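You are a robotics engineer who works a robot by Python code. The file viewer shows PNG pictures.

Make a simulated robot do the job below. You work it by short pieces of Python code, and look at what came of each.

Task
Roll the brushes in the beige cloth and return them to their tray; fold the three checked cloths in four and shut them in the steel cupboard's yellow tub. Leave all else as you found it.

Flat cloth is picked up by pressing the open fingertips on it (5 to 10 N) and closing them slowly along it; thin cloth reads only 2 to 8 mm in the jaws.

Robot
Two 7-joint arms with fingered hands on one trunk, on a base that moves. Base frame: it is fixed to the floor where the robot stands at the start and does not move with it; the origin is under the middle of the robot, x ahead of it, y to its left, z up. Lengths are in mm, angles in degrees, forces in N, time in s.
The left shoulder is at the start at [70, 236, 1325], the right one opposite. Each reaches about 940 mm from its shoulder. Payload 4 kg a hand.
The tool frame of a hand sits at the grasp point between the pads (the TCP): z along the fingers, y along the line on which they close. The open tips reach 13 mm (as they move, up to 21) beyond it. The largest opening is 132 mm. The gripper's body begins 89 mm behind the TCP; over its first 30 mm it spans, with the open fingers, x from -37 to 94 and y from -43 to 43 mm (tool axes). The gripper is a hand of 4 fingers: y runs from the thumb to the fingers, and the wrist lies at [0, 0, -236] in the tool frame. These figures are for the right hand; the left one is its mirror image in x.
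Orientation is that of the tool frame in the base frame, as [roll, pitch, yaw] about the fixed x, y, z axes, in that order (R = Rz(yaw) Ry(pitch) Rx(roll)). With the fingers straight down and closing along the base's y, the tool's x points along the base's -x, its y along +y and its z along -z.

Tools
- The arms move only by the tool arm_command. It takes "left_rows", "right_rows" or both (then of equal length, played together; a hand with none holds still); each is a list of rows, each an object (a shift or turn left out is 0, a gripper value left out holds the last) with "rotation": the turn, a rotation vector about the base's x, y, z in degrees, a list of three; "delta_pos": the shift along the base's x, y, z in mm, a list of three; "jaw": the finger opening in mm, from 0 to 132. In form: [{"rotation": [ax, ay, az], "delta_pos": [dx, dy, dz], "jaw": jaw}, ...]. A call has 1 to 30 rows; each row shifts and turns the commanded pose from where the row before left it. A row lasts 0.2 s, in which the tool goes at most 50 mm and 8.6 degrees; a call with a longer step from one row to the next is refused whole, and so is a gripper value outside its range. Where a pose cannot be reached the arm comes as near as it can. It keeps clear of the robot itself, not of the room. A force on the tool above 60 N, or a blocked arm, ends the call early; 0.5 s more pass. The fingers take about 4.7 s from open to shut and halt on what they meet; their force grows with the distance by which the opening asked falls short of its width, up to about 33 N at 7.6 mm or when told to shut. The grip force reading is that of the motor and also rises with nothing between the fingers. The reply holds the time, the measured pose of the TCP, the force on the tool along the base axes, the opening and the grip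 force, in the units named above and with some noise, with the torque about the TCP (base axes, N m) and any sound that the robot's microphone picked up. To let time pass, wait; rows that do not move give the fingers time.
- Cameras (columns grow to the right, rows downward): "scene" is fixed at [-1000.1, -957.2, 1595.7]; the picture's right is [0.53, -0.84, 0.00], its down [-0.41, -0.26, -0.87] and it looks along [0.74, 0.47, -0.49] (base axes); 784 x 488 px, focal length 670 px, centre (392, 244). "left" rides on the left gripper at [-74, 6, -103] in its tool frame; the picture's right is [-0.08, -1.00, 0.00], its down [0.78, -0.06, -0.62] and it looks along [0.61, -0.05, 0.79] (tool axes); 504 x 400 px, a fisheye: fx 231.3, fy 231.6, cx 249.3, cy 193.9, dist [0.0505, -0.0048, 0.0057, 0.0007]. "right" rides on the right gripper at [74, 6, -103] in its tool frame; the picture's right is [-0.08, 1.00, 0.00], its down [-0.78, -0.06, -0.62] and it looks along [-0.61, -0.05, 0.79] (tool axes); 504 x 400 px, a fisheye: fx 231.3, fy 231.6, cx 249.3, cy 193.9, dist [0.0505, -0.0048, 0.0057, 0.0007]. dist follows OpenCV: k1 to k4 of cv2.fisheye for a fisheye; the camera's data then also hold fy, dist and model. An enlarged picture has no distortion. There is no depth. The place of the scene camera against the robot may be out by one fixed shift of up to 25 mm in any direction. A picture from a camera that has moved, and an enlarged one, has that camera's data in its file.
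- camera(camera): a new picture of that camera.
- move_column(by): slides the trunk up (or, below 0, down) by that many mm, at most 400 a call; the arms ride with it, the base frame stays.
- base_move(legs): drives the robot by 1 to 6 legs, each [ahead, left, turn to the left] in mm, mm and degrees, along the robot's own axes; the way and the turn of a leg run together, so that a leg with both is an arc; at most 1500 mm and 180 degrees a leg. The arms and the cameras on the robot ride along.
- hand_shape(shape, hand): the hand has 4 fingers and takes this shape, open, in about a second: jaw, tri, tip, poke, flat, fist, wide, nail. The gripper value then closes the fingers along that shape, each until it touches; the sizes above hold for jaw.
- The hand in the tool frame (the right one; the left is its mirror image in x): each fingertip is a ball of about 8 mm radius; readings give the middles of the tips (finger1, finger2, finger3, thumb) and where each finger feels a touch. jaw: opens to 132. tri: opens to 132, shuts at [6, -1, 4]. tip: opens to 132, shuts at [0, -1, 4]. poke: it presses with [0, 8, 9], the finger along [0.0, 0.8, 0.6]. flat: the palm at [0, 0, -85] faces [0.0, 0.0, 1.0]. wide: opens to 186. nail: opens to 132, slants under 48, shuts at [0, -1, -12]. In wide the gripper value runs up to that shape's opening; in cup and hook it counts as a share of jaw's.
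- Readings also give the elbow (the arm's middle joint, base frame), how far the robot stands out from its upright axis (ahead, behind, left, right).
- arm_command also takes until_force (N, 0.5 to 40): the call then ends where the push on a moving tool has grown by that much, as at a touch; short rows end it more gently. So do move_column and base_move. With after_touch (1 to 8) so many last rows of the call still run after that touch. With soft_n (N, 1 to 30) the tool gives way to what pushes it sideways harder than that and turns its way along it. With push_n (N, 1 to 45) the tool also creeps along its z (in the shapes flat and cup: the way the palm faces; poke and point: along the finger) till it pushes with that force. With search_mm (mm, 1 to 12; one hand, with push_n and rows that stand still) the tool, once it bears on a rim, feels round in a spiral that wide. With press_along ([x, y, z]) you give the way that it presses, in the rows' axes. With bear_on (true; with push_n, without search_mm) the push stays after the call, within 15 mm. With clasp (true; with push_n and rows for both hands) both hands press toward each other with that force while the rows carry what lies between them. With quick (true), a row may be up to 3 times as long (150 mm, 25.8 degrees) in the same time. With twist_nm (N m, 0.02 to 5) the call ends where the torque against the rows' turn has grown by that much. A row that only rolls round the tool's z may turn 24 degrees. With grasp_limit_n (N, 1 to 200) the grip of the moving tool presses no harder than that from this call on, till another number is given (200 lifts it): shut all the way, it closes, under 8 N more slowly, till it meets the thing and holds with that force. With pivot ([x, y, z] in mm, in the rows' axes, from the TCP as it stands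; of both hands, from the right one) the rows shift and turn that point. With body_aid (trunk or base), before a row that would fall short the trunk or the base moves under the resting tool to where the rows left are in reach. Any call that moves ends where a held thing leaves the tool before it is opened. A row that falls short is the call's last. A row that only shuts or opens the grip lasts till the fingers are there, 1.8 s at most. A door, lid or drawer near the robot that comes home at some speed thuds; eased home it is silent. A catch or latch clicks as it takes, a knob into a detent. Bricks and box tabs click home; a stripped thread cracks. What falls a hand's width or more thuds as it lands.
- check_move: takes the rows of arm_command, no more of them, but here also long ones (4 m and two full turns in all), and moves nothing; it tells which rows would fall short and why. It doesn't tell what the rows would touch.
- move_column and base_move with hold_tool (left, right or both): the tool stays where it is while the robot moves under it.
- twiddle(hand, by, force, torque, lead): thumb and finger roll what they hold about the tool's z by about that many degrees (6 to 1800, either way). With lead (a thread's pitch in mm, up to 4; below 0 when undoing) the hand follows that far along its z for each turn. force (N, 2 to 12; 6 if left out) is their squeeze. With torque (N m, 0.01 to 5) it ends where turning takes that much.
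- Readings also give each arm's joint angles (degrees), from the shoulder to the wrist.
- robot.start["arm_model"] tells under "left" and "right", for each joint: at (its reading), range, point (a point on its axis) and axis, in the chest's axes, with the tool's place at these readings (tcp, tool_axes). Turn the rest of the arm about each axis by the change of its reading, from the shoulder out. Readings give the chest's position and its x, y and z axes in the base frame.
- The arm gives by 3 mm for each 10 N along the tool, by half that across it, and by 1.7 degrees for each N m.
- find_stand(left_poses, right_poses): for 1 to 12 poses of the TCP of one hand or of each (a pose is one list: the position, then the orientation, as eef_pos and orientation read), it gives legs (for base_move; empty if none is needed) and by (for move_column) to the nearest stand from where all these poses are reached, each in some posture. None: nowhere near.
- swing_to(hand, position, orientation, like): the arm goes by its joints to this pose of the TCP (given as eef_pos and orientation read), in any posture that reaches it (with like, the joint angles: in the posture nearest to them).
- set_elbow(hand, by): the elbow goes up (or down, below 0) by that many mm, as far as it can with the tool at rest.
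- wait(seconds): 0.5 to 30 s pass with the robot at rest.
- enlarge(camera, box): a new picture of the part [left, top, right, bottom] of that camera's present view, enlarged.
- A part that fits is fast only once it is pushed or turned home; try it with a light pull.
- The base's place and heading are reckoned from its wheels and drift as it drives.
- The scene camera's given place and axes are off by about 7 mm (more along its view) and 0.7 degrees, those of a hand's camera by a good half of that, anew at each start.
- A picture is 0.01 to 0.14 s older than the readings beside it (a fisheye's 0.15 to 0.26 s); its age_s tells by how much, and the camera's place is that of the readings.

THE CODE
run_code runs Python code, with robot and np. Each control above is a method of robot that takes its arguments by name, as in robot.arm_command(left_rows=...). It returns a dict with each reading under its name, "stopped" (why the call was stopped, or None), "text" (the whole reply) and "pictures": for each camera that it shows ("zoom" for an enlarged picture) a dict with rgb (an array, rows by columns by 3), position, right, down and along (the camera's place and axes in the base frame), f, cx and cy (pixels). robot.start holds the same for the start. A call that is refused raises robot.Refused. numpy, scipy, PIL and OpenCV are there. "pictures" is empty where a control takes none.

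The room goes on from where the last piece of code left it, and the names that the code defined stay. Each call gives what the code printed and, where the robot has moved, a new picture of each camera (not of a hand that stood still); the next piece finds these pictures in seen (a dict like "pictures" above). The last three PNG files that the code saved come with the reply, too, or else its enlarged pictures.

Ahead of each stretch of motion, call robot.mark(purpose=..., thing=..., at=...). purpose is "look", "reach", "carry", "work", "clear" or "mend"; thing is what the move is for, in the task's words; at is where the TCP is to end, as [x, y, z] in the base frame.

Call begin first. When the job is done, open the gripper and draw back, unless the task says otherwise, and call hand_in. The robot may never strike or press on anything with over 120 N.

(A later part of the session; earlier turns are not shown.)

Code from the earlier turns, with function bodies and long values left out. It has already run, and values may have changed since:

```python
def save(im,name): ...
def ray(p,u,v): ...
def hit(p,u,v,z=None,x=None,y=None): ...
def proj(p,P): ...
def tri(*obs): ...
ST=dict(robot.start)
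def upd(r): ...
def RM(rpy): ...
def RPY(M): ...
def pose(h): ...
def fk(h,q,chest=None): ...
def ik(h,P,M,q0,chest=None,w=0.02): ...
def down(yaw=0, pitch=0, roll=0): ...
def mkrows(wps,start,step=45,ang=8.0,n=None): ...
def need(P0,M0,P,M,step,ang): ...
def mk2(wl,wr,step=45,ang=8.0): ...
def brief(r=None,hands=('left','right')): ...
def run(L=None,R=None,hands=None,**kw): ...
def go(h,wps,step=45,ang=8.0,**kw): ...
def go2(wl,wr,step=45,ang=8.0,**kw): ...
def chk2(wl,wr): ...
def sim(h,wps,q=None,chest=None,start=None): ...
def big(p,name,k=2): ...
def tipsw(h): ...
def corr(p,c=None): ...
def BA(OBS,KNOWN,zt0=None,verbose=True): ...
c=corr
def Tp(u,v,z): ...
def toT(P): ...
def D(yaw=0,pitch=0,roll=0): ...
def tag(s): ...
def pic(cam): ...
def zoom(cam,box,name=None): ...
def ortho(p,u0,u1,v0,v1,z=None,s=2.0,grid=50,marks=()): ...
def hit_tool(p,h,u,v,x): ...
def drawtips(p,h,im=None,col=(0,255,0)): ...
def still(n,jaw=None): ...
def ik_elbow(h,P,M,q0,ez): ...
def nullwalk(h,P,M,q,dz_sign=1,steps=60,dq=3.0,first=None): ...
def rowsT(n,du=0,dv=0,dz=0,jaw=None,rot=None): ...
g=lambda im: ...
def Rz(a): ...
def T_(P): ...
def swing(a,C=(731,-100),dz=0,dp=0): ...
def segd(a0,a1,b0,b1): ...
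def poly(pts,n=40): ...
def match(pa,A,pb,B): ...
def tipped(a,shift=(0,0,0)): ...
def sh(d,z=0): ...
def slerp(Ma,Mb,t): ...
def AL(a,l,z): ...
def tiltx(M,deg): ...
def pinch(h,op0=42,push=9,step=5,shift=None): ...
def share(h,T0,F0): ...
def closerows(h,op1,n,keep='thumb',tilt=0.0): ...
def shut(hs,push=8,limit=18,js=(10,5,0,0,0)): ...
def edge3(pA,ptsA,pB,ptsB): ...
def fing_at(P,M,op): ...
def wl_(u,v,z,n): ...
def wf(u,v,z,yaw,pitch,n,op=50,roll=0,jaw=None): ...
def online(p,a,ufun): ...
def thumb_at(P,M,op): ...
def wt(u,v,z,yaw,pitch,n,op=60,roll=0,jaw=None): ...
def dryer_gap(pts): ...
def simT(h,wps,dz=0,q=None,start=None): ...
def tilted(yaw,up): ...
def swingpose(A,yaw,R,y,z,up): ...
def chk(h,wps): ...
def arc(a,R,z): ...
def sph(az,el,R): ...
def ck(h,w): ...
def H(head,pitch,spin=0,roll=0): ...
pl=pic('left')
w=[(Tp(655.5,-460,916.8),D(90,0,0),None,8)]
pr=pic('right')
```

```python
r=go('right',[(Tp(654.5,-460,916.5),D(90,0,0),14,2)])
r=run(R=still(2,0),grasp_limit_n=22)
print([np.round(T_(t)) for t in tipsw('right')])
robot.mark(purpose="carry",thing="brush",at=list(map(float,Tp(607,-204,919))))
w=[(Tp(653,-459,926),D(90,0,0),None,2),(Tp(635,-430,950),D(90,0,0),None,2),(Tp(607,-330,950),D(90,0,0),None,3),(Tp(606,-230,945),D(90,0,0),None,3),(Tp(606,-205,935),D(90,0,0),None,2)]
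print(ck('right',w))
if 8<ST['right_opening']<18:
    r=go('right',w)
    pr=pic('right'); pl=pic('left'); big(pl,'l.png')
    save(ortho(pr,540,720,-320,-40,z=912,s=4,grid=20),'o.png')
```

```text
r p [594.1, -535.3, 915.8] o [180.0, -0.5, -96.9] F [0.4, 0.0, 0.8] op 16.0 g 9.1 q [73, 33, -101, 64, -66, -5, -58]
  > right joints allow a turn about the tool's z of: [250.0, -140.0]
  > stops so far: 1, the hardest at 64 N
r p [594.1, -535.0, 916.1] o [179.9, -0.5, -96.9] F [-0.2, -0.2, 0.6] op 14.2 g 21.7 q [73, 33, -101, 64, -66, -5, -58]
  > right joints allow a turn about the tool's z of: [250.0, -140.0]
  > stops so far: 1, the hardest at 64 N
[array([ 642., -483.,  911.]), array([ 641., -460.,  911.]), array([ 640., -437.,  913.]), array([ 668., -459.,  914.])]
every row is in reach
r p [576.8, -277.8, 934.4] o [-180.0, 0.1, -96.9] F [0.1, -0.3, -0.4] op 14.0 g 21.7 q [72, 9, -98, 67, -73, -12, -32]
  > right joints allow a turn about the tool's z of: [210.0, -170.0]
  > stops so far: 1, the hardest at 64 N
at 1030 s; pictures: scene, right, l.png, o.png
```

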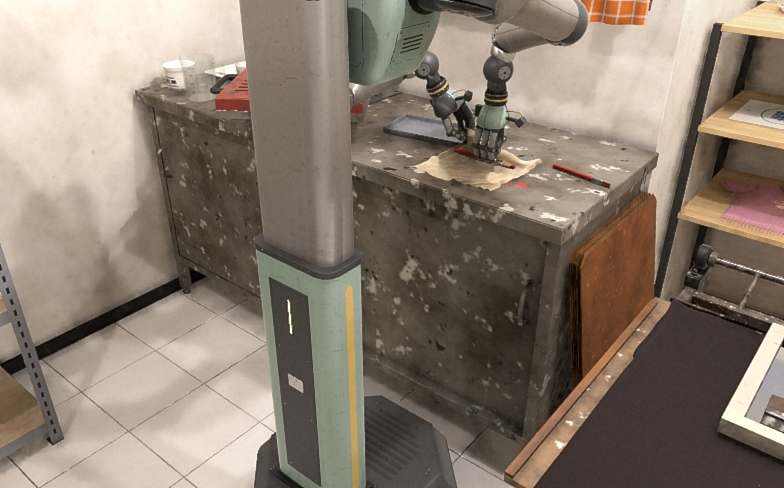

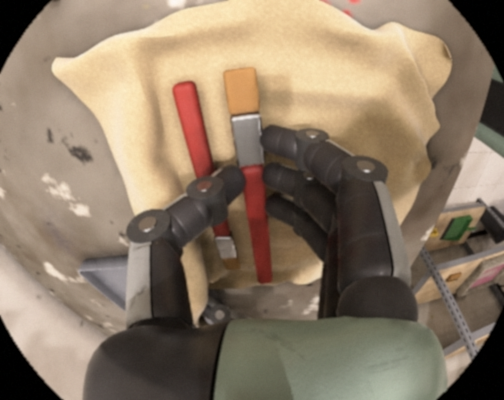

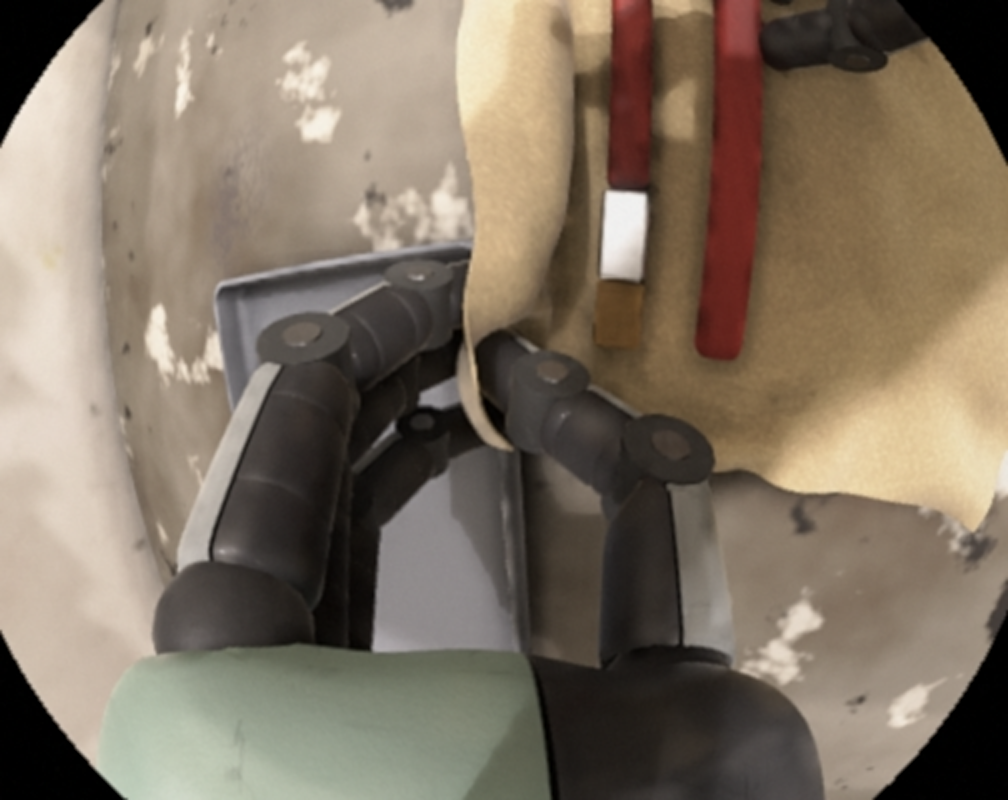

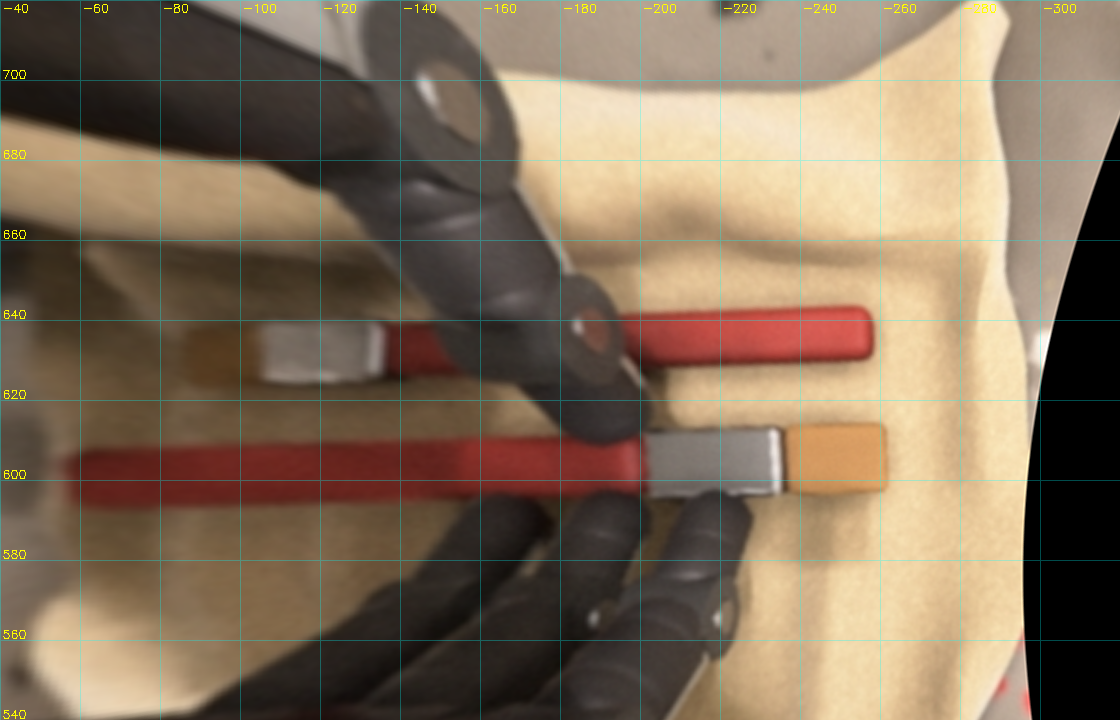

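```python
w=[(Tp(602,-201,926),D(90,0,0),None,1),(Tp(602,-201,918.5),D(90,0,0),None,3)]
r=go('right',w,until_force=2)
print(T_(pose('right')[0]),[np.round(T_(t)) for t in tipsw('right')])
pr=pic('right'); pl=pic('left'); big(pl,'l.png')
save(ortho(pr,540,720,-320,-40,z=912,s=4,grid=20),'o.png')
```

```text
r p [573.0, -271.1, 919.1] o [-180.0, 0.1, -96.9] F [-0.2, 0.2, 0.1] op 13.2 g 22.6 q [70, 7, -99, 65, -71, -13, -33]
  > right joints allow a turn about the tool's z of: [210.0, -170.0]
  > stops so far: 1, the hardest at 64 N
[ 601.4 -200.3  919.1] [array([ 589., -224.,  914.]), array([ 588., -200.,  914.]), array([ 587., -178.,  916.]), array([ 615., -200.,  918.])]
at 1032 s; pictures: scene, right, l.png, o.png
```

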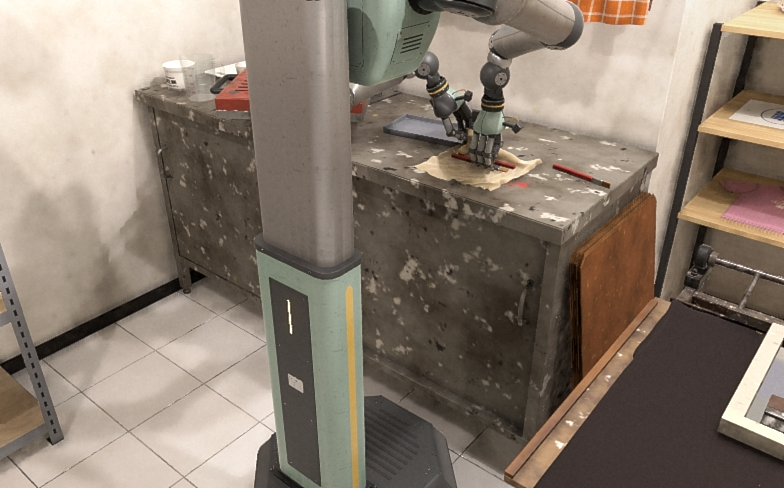

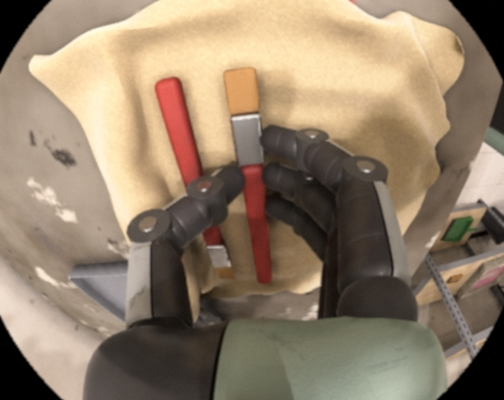

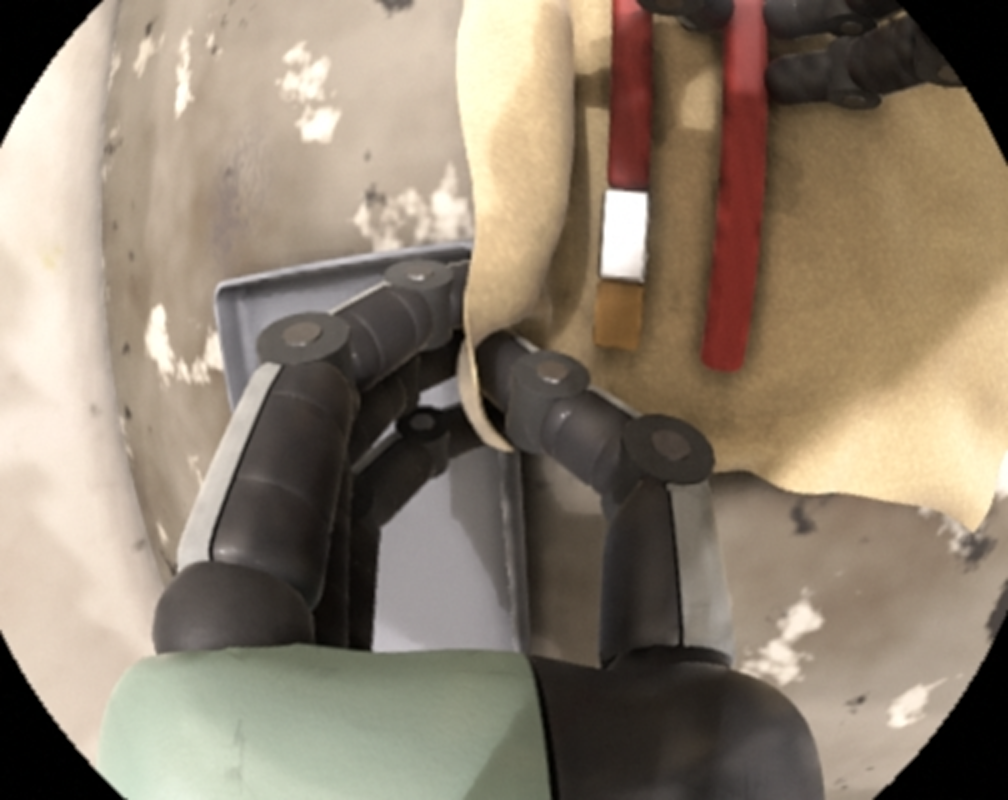

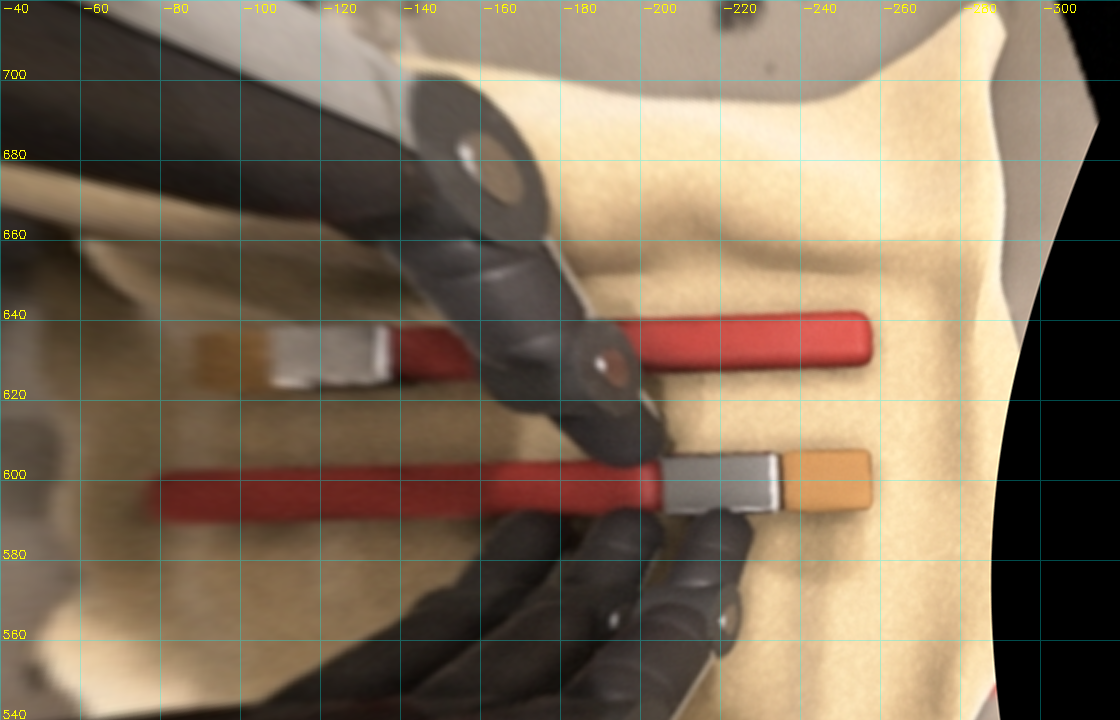

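```python
robot.mark(purpose="clear",thing="brush",at=list(map(float,Tp(600,-205,950))))
r=go('right',[(Tp(600,-200.5,918.3),D(90,0,0),20,3),(Tp(599.5,-200.5,926),D(90,0,0),22,2),(Tp(600,-215,955),D(90,0,0),26,2)])
robot.mark(purpose="reach",thing="brush",at=list(map(float,Tp(692.5,-455,918.5))))
w=[(Tp(630,-330,965),D(86,0,0),26,3),(Tp(688,-445,950),D(80,-4,0),26,3),(Tp(692,-455,940),D(80,-4,0),26,1)]
print(ck('right',w))
r=go('right',w,grasp_limit_n=9)
pr=pic('right'); pl=pic('left'); big(pl,'l.png')
save(ortho(pr,640,760,-560,-300,z=916,s=4,grid=20),'o.png')
print([np.round(T_(t)) for t in tipsw('right')])
```

```text
r p [570.3, -286.1, 955.0] o [-180.0, 0.1, -96.9] F [-0.4, -0.1, 0.1] op 28.0 g 0.1 q [76, 11, -101, 73, -73, -10, -28]
  > right joints allow a turn about the tool's z of: [200.0, -170.0]
  > stops so far: 1, the hardest at 64 N
every row is in reach
r p [632.9, -534.6, 939.5] o [176.2, -0.9, -106.9] F [-0.3, 0.4, 0.0] op 28.0 g 0.1 q [76, 22, -105, 44, -70, 6, -55]
  > right joints allow a turn about the tool's z of: [250.0, -140.0]
  > stops so far: 1, the hardest at 64 N
[array([ 668., -474.,  937.]), array([ 671., -451.,  936.]), array([ 675., -429.,  936.]), array([ 715., -458.,  935.])]
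at 1036 s; pictures: scene, right, l.png, o.png
```

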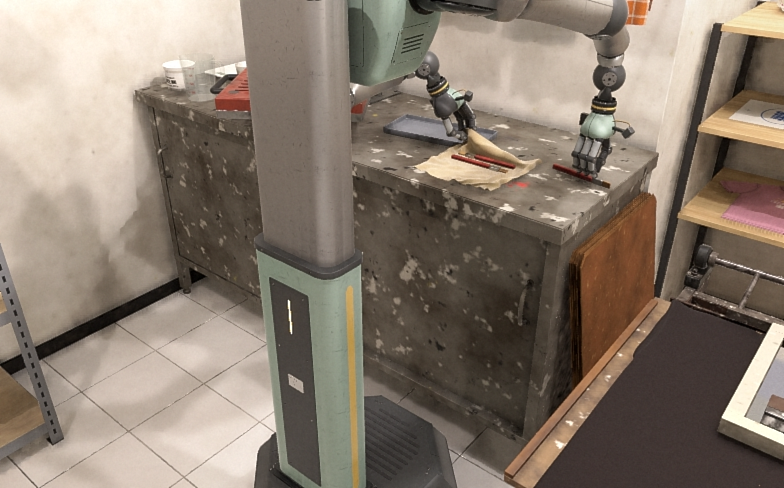

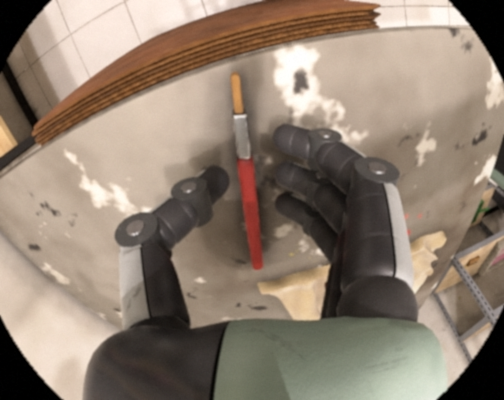

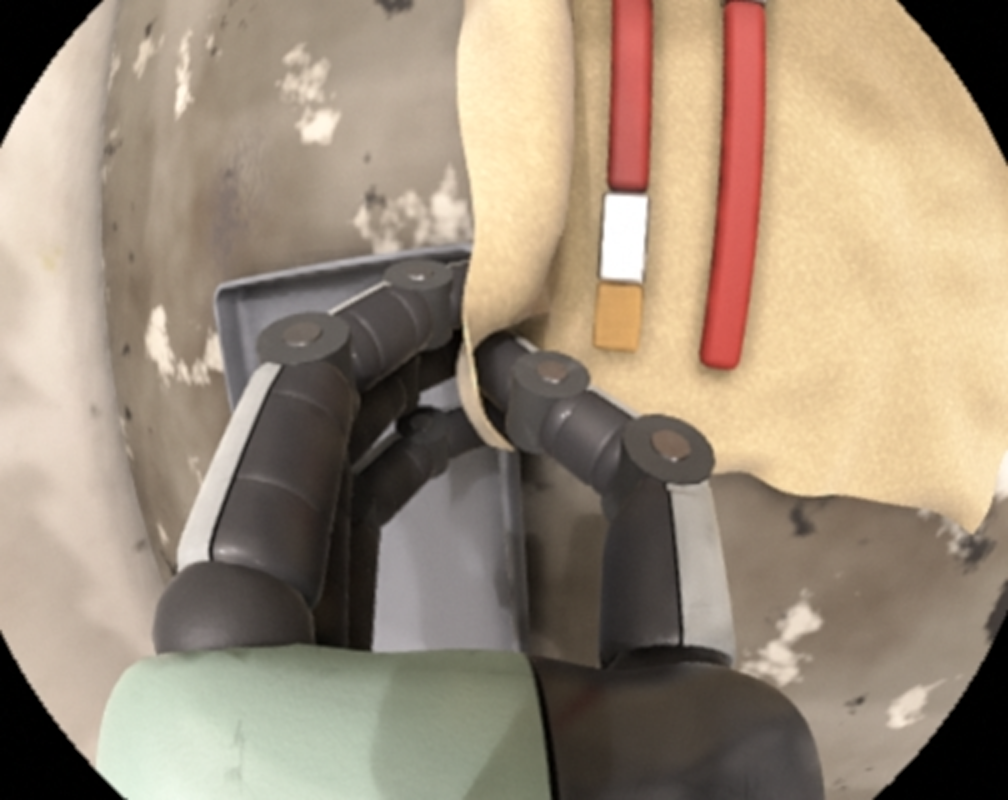

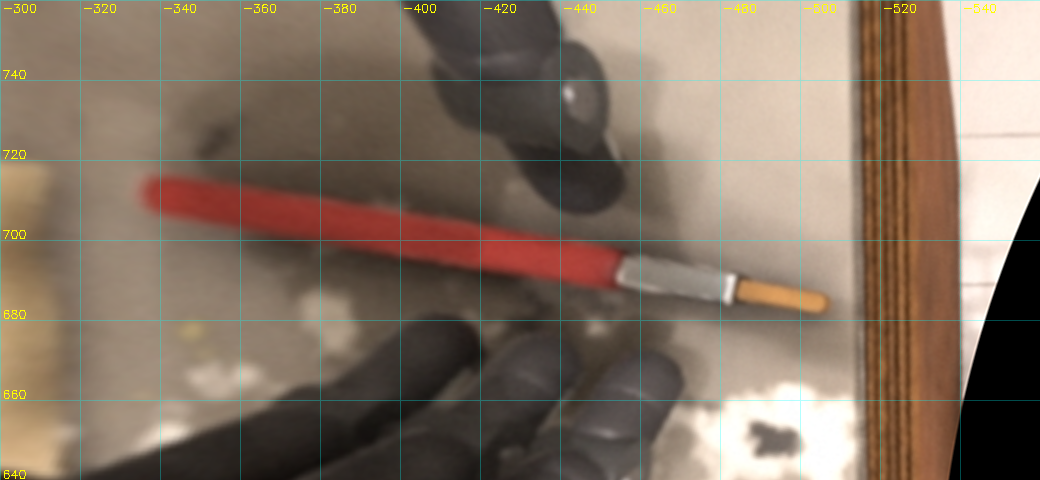

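```python
r=go('right',[(Tp(693.5,-447,926),D(81,-4,0),20,2),(Tp(693.5,-447,918),D(81,-4,0),14,2)])
r=run(R=still(3,0),grasp_limit_n=9)
print(T_(pose('right')[0]),[np.round(T_(t),1) for t in tipsw('right')])
pr=pic('right'); big(pr,'r.png')
```

```text
r p [634.6, -526.6, 918.2] o [175.8, -0.5, -106.2] F [-0.3, 0.1, 0.5] op 16.0 g 8.9 q [74, 19, -106, 38, -69, 9, -58]
  > right joints allow a turn about the tool's z of: [260.0, -140.0]
  > stops so far: 1, the hardest at 64 N
r p [634.5, -526.6, 918.0] o [175.7, -0.5, -106.2] F [-0.3, 0.1, 0.4] op 11.8 g 9.0 q [74, 19, -106, 38, -69, 9, -58]
  > right joints allow a turn about the tool's z of: [260.0, -140.0]
  > stops so far: 1, the hardest at 64 N
[ 693.2 -446.6  918. ] [array([ 677.3, -467.1,  913.7]), array([ 680.3, -444.4,  915. ]), array([ 684.3, -421.4,  913. ]), array([ 703.6, -449.1,  914.6])]
at 1039 s; pictures: scene, right, r.png
```

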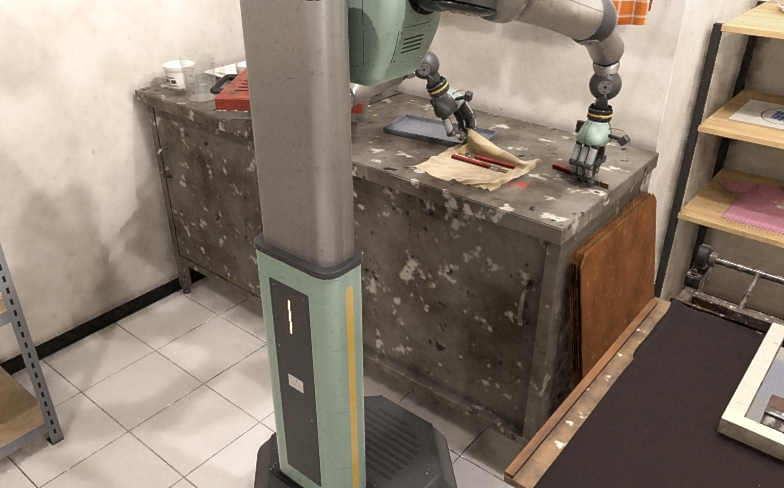

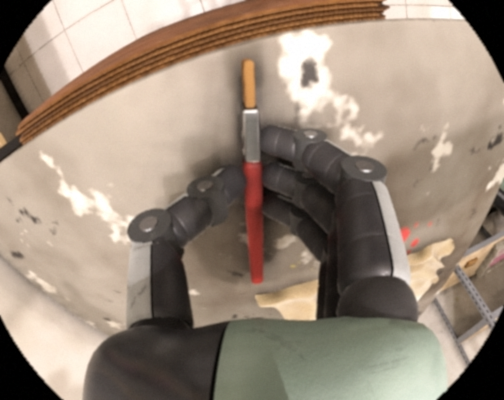

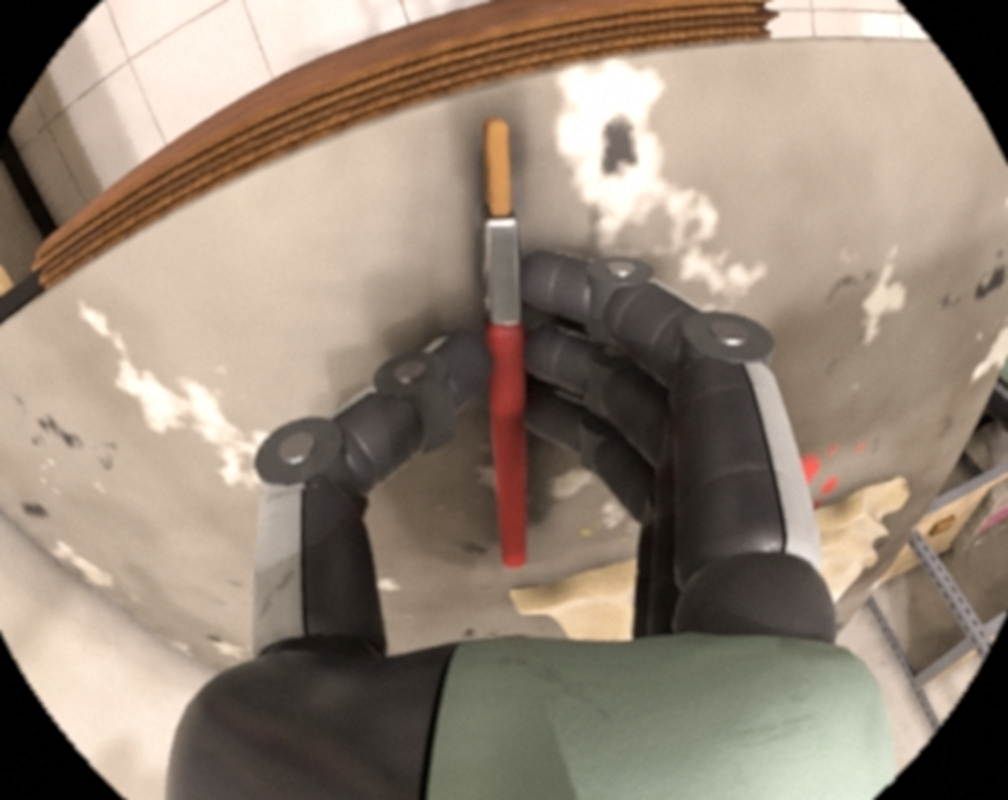

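```python
a=T_(hit(c(pr),249,60,z=916)); b=T_(hit(c(pr),257,281,z=916)); print(a,b,np.degrees(np.arctan2(-(b[0]-a[0]),b[1]-a[1])))
ang=np.degrees(np.arctan2(-(b[0]-a[0]),b[1]-a[1]))
yaw=81+(1.5-ang); print(yaw)
robot.mark(purpose="carry",thing="brush",at=list(map(float,Tp(616.5,-198,925))))
w=[(Tp(693,-446,928),D(81,-4,0),None,2),(Tp(665,-440,955),D(84,-4,0),None,2),(Tp(622,-380,955),D(yaw-2,-4,0),None,3),(Tp(616,-240,950),D(yaw,-4,0),None,4),(Tp(616.5,-199,938),D(yaw,-4,0),None,2)]
print(ck('right',w))
r=go('right',w)
pr=pic('right'); pl=pic('left'); big(pl,'l.png')
save(ortho(pr,540,720,-320,-40,z=912,s=4,grid=20),'o.png')
print(T_(pose('right')[0]),[np.round(T_(t),1) for t in tipsw('right')])
```

```text
[ 676.8 -506.2  916. ] [ 710.9 -340.2  916. ] -11.608310760115739
94.10831076011574
every row is in reach
r p [587.6, -271.5, 938.3] o [176.3, 0.3, -92.4] F [-0.1, -0.2, 0.3] op 10.8 g 9.2 q [74, 4, -102, 58, -73, -3, -39]
  > right joints allow a turn about the tool's z of: [220.0, -160.0]
  > stops so far: 1, the hardest at 64 N
[ 616.  -198.9  938.3] [array([ 605.5, -222.6,  933.6]), array([ 603.4, -200.2,  934.2]), array([ 602.7, -176.4,  934.8]), array([ 628.5, -198.3,  935.2])]
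at 1043 s; pictures: scene, right, l.png, o.png
```

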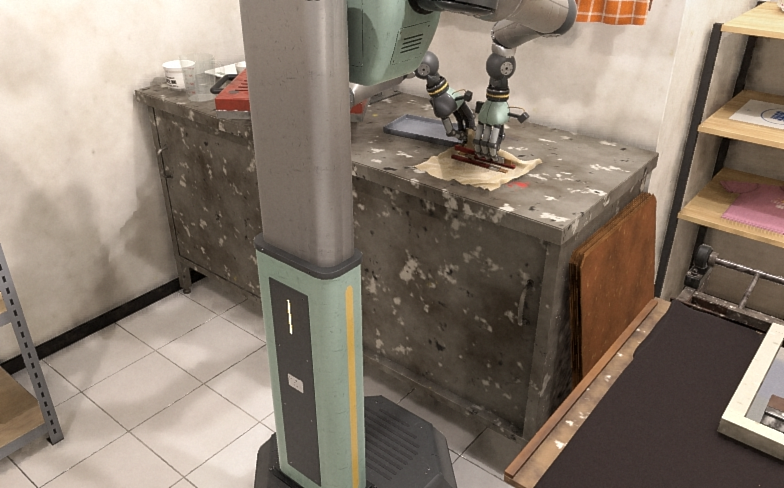

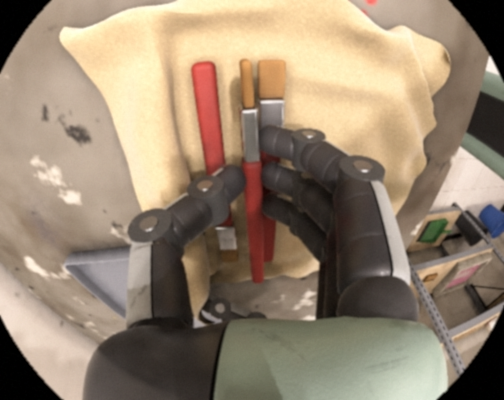

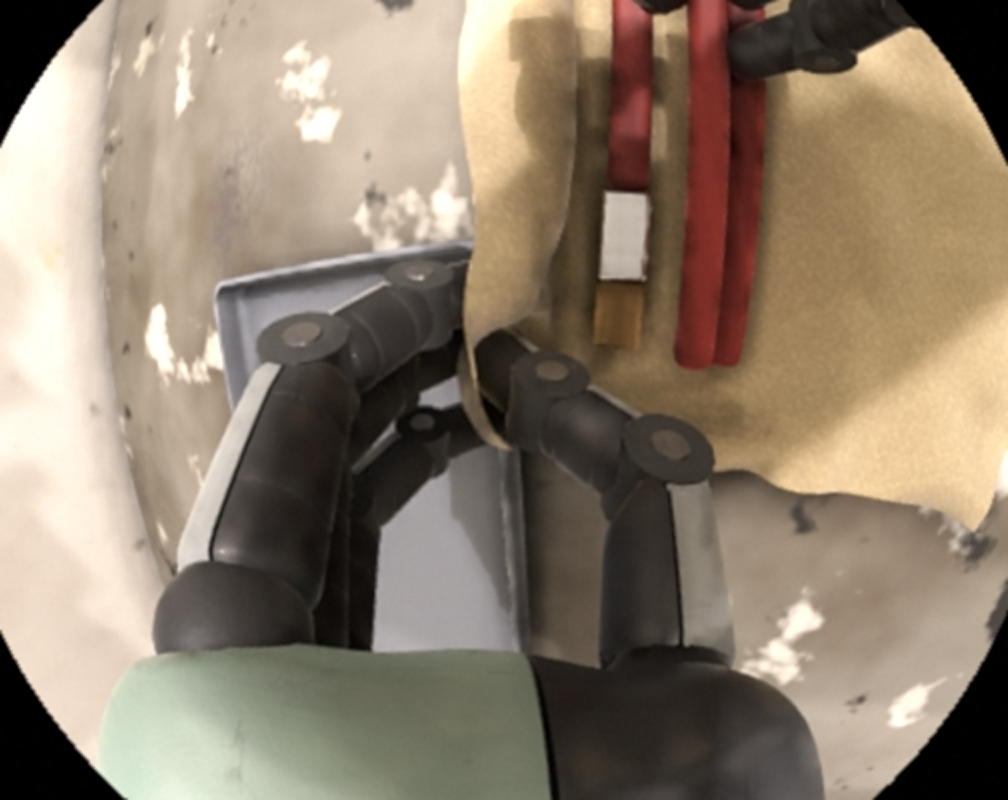

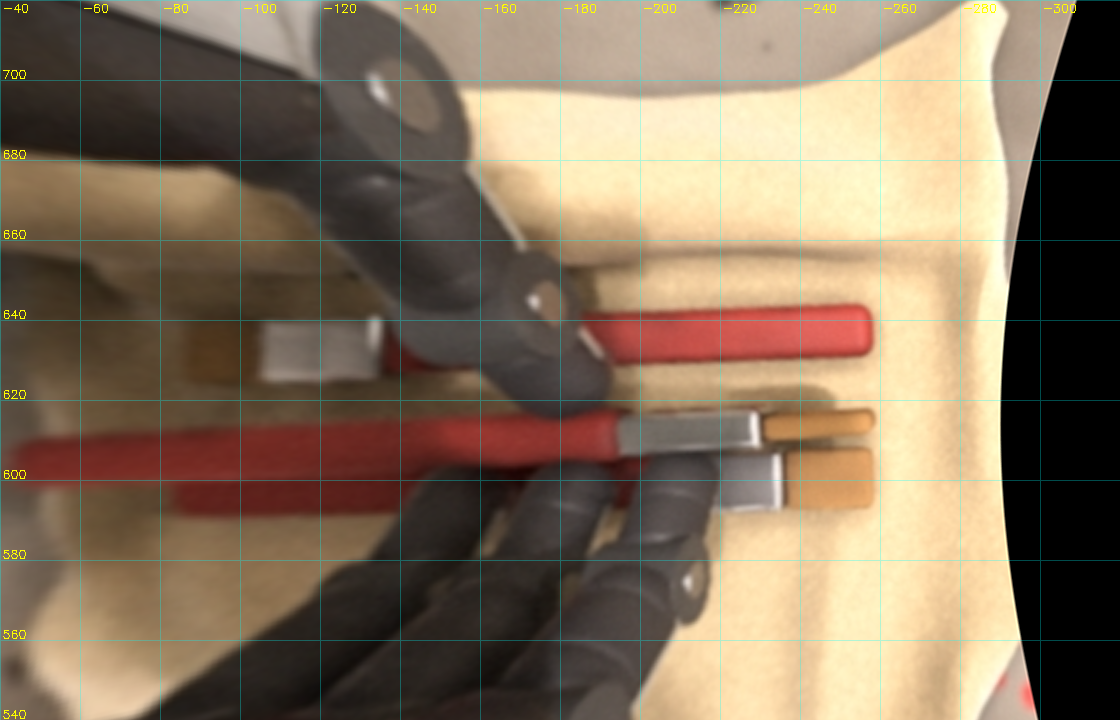

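```python
yaw2=yaw-0.6
w=[(Tp(621.5,-198,933),D(yaw2,-4,0),None,2),(Tp(621.5,-198,925.5),D(yaw2,-4,0),None,4)]
r=go('right',w,until_force=1.2)
pr=pic('right'); pl=pic('left'); big(pl,'l.png')
save(ortho(pr,540,720,-320,-40,z=914,s=4,grid=20),'o.png')
print(T_(pose('right')[0]),[np.round(T_(t),1) for t in tipsw('right')])
z=zoom('scene',[420,120,560,200],'z.png')
```

```text
STOPPED: stopped in row 6 (right hand): the force on the tool changed by as much as was asked; the commanded pose now lies on the row's line, as far along as the tool got
r p [593.6, -272.1, 928.3] o [176.2, 0.3, -93.3] F [0.1, 0.1, -0.1] op 10.5 g 8.6 q [74, 2, -103, 54, -72, -2, -41]
  > right joints allow a turn about the tool's z of: [220.0, -160.0]
  > stops so far: 1, the hardest at 64 N
  > stopped in row 6 (right hand): the force on the tool changed by as much as was asked; the commanded pose now lies on the row's line, as far along as the tool got
[ 622.  -198.8  928.3] [array([ 611.1, -222.3,  923.6]), array([ 609.4, -199.9,  924.2]), array([ 608.1, -176.6,  924.4]), array([ 634.5, -198.4,  925.2])]
at 1045 s; pictures: scene, right, l.png, o.png, z.png
```

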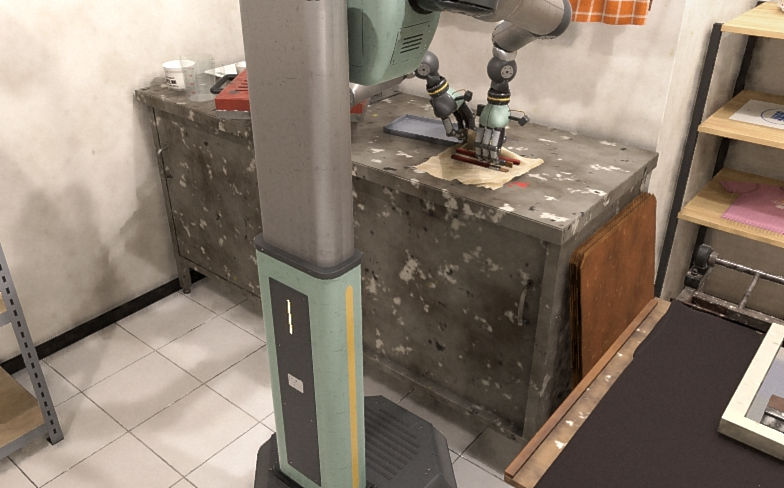

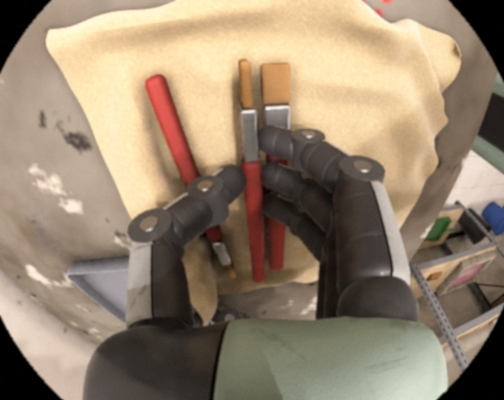

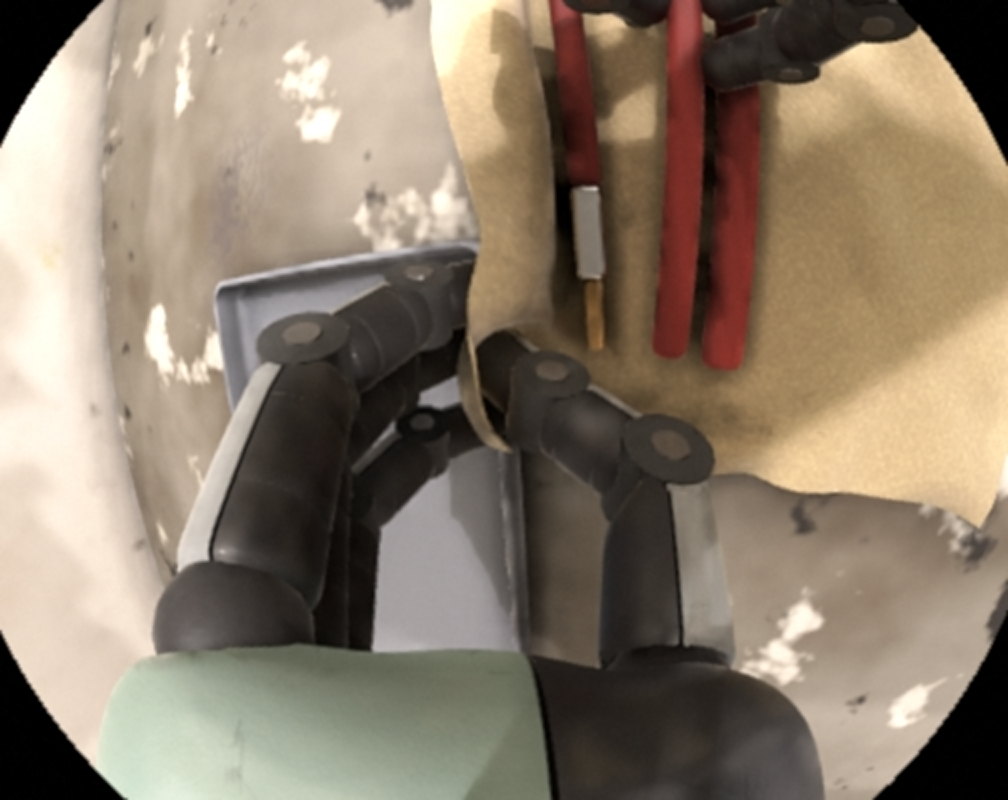

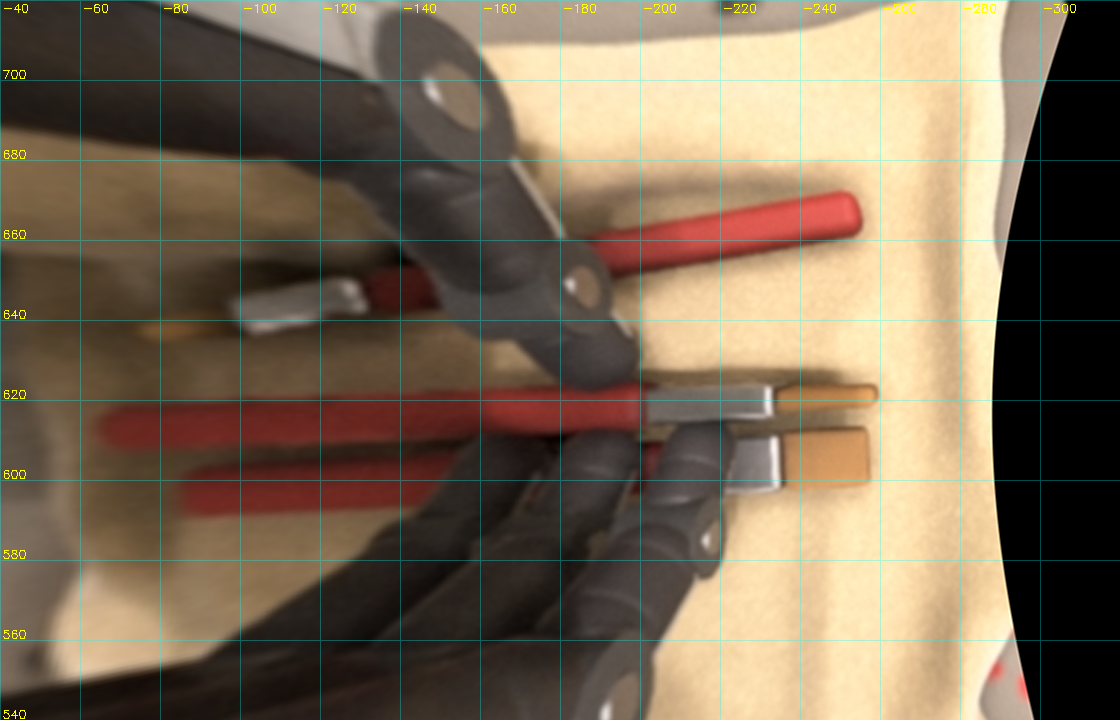

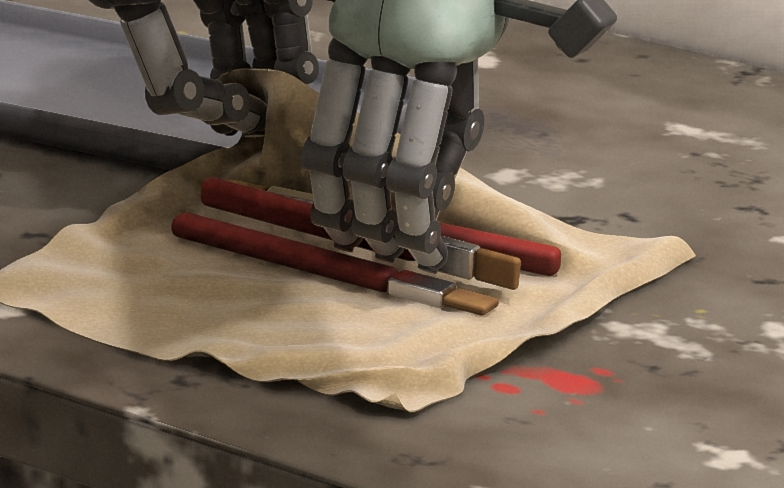

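```python
r=go('right',[(Tp(624,-198.5,926.3),D(yaw2,-10,0),None,3)])
print(T_(pose('right')[0]),[np.round(T_(t),1) for t in tipsw('right')])
robot.mark(purpose="clear",thing="brush",at=list(map(float,Tp(625,-225,965))))
r=go('right',[(Tp(624,-198.5,926.3),D(yaw2,-10,0),16,3),(Tp(624,-199,936),D(yaw2,-8,0),18,2),(Tp(628,-222,965),D(90,0,0),30,2)])
pr=pic('right'); pl=pic('left'); big(pl,'l.png')
save(ortho(pr,540,740,-320,-40,z=912,s=4,grid=20),'o.png')
z=zoom('scene',[420,120,560,200],'z.png')
```

```text
r p [595.7, -271.3, 926.0] o [169.9, 0.4, -93.6] F [0.0, 0.1, 0.0] op 10.5 g 9.3 q [74, -6, -110, 36, -74, 11, -48]
  > right joints allow a turn about the tool's z of: [240.0, -150.0]
  > stops so far: 1, the hardest at 64 N
[ 624.  -197.8  926. ] [array([ 612.5, -221.2,  922.6]), array([ 611. , -198.8,  923.3]), array([ 609.8, -175.5,  923.6]), array([ 636.1, -197.4,  921.5])]
r p [596.5, -296.5, 965.8] o [-180.0, 0.2, -97.0] F [0.1, 0.1, 0.0] op 30.5 g 0.0 q [80, 10, -106, 68, -70, -3, -30]
  > right joints allow a turn about the tool's z of: [210.0, -160.0]
  > stops so far: 1, the hardest at 64 N
at 1048 s; pictures: scene, right, l.png, o.png, z.png
```

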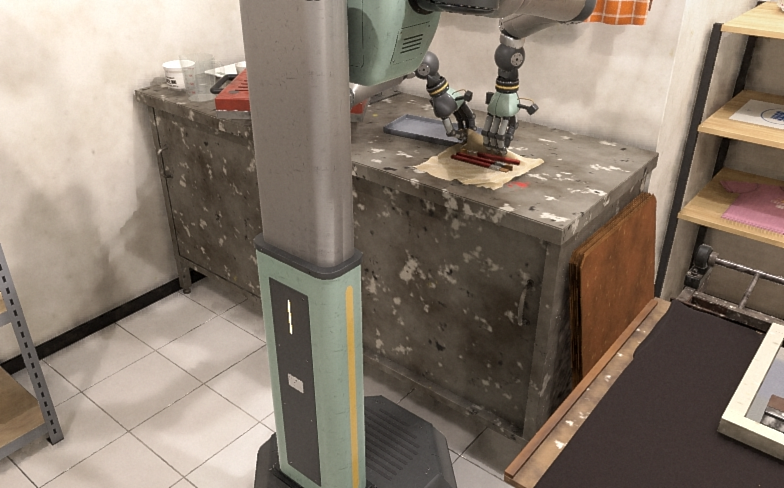

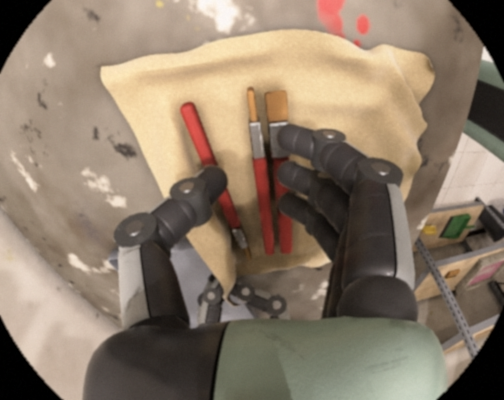

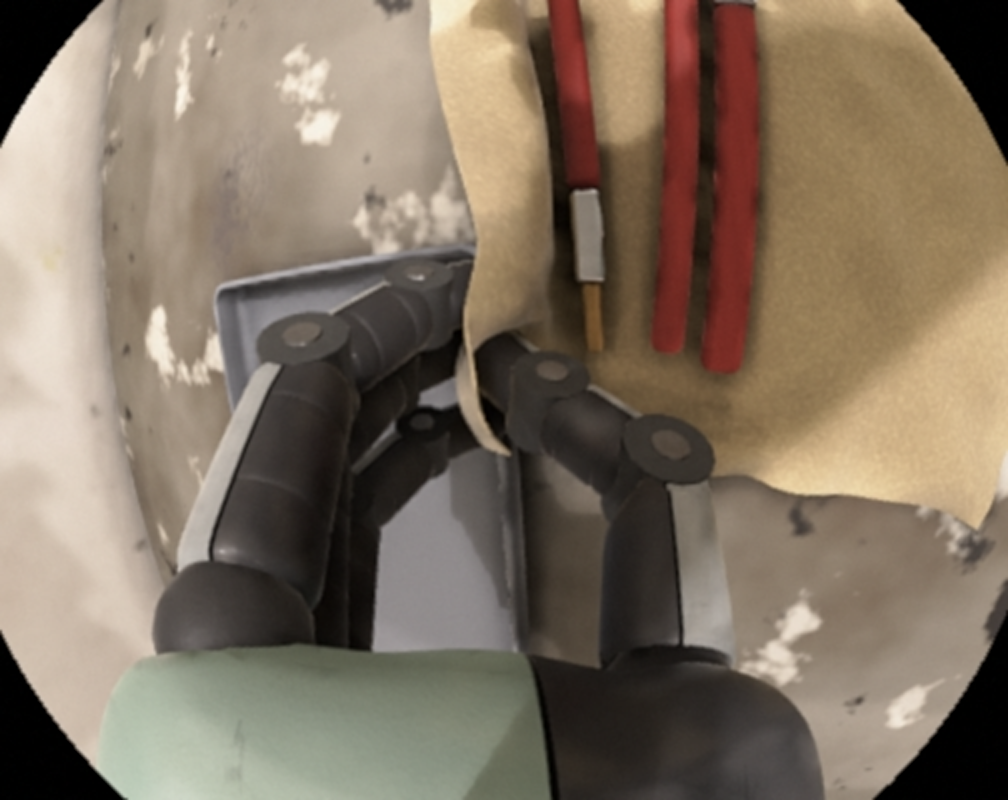

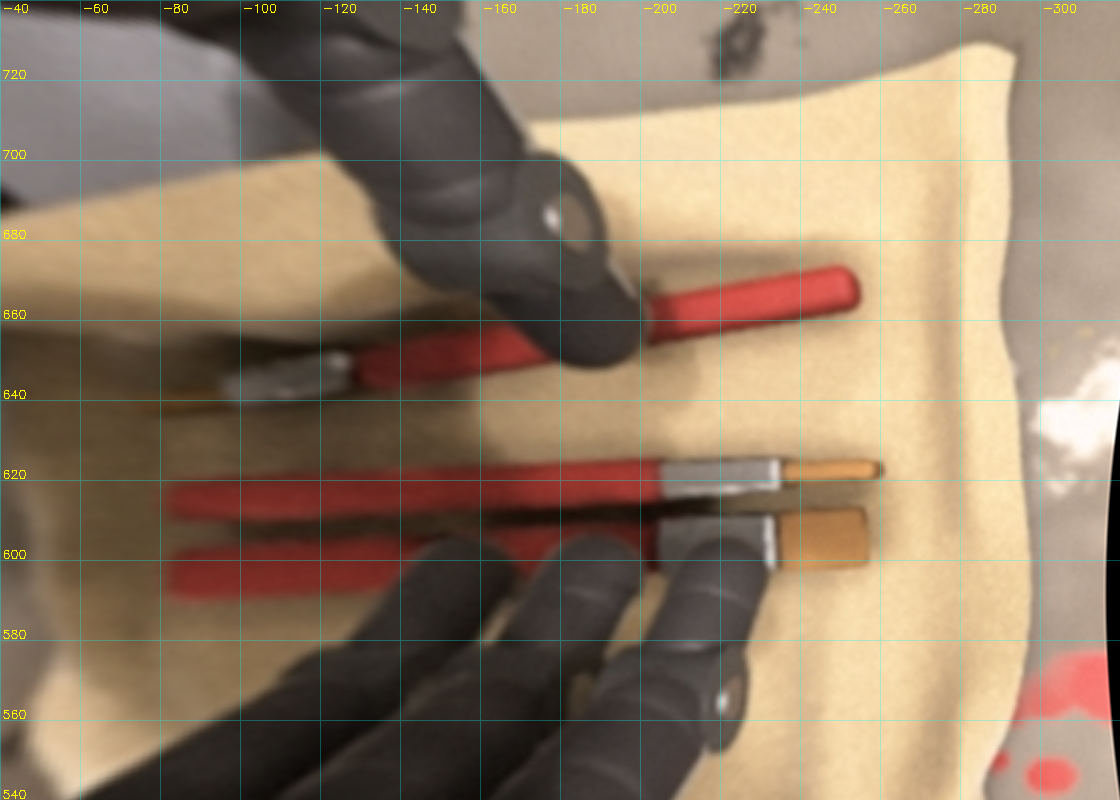

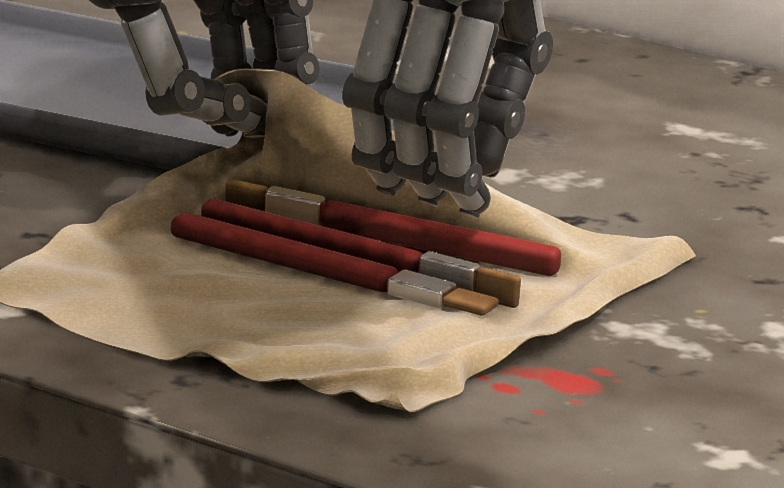

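```python
zr=zoom('right',[70,30,250,230],'zr.png')
z=zoom('scene',[470,125,555,180],'z.png')
```

```text
at 1048 s; pictures: zr.png, z.png
```

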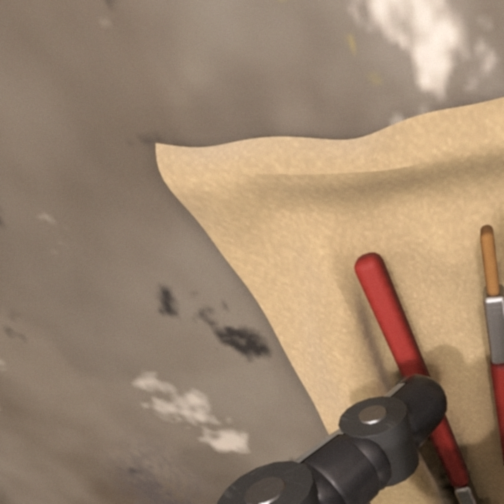

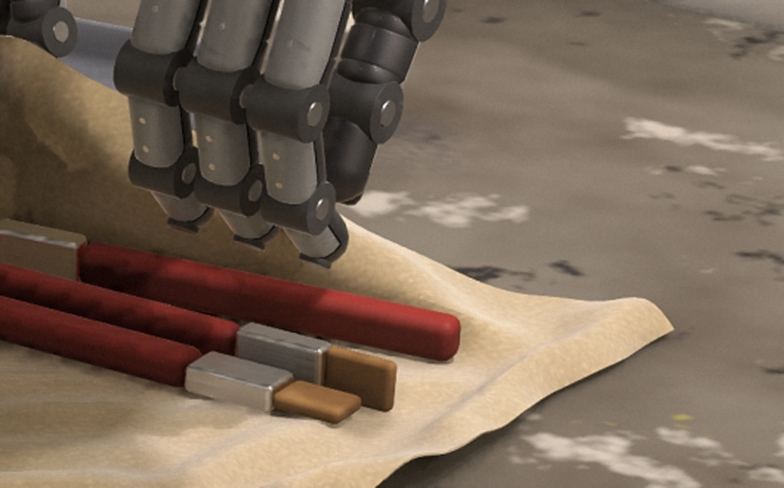

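```python
print(tri((c(zr),156,144),(c(z),674,328)), T_(tri((c(zr),156,144),(c(z),674,328))[0]))
print('C tip top',T_(tri((c(zr),369,258),(c(z),450,317))[0]))
edge3(zr,[(163,181),(200,222),(235,268),(262,310),(285,355),(305,392),(322,428)],z,[(674,328),(645,298),(590,300),(530,296),(480,281),(420,256),(380,237),(335,210),(300,192),(130,100),(60,58),(10,36)])
for h in ['left','right']:
    print(h,T_(pose(h)[0]),[np.round(T_(t)) for t in tipsw(h)])
```

```text
(array([ 696.7, -384.8,  900.5]), [6.5, 6.5]) [ 737.9 -298.3  900.5]
C tip top [ 666.3 -259.8  919.6]
(163, 181) [ 730.3 -283.4  910.4] [0.2, 0.2]
(200, 222) [ 724.9 -269.9  909.3] [0.0, 0.0]
(235, 268) [ 719.2 -253.6  910.4] [0.2, 0.2]
(262, 310) [ 713.3 -238.1  914.8] [0.1, 0.1]
(285, 355) [ 708.7 -220.5  919.9] [0.0, 0.0]
(305, 392) [ 703.  -206.4  926.9] [0.2, 0.2]
(322, 428) [ 698.8 -191.   932.9] [0.3, 0.3]
left [664.5 -83.3 946.6] [array([ 663., -106.,  952.]), array([678., -86., 944.]), array([669., -62., 938.]), array([662., -84., 945.])]
right [ 627.8 -222.7  965.8] [array([ 605., -246.,  960.]), array([ 605., -223.,  960.]), array([ 604., -200.,  961.]), array([ 652., -222.,  963.])]
at 1048 s; pictures: none, as the robot has not moved
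```

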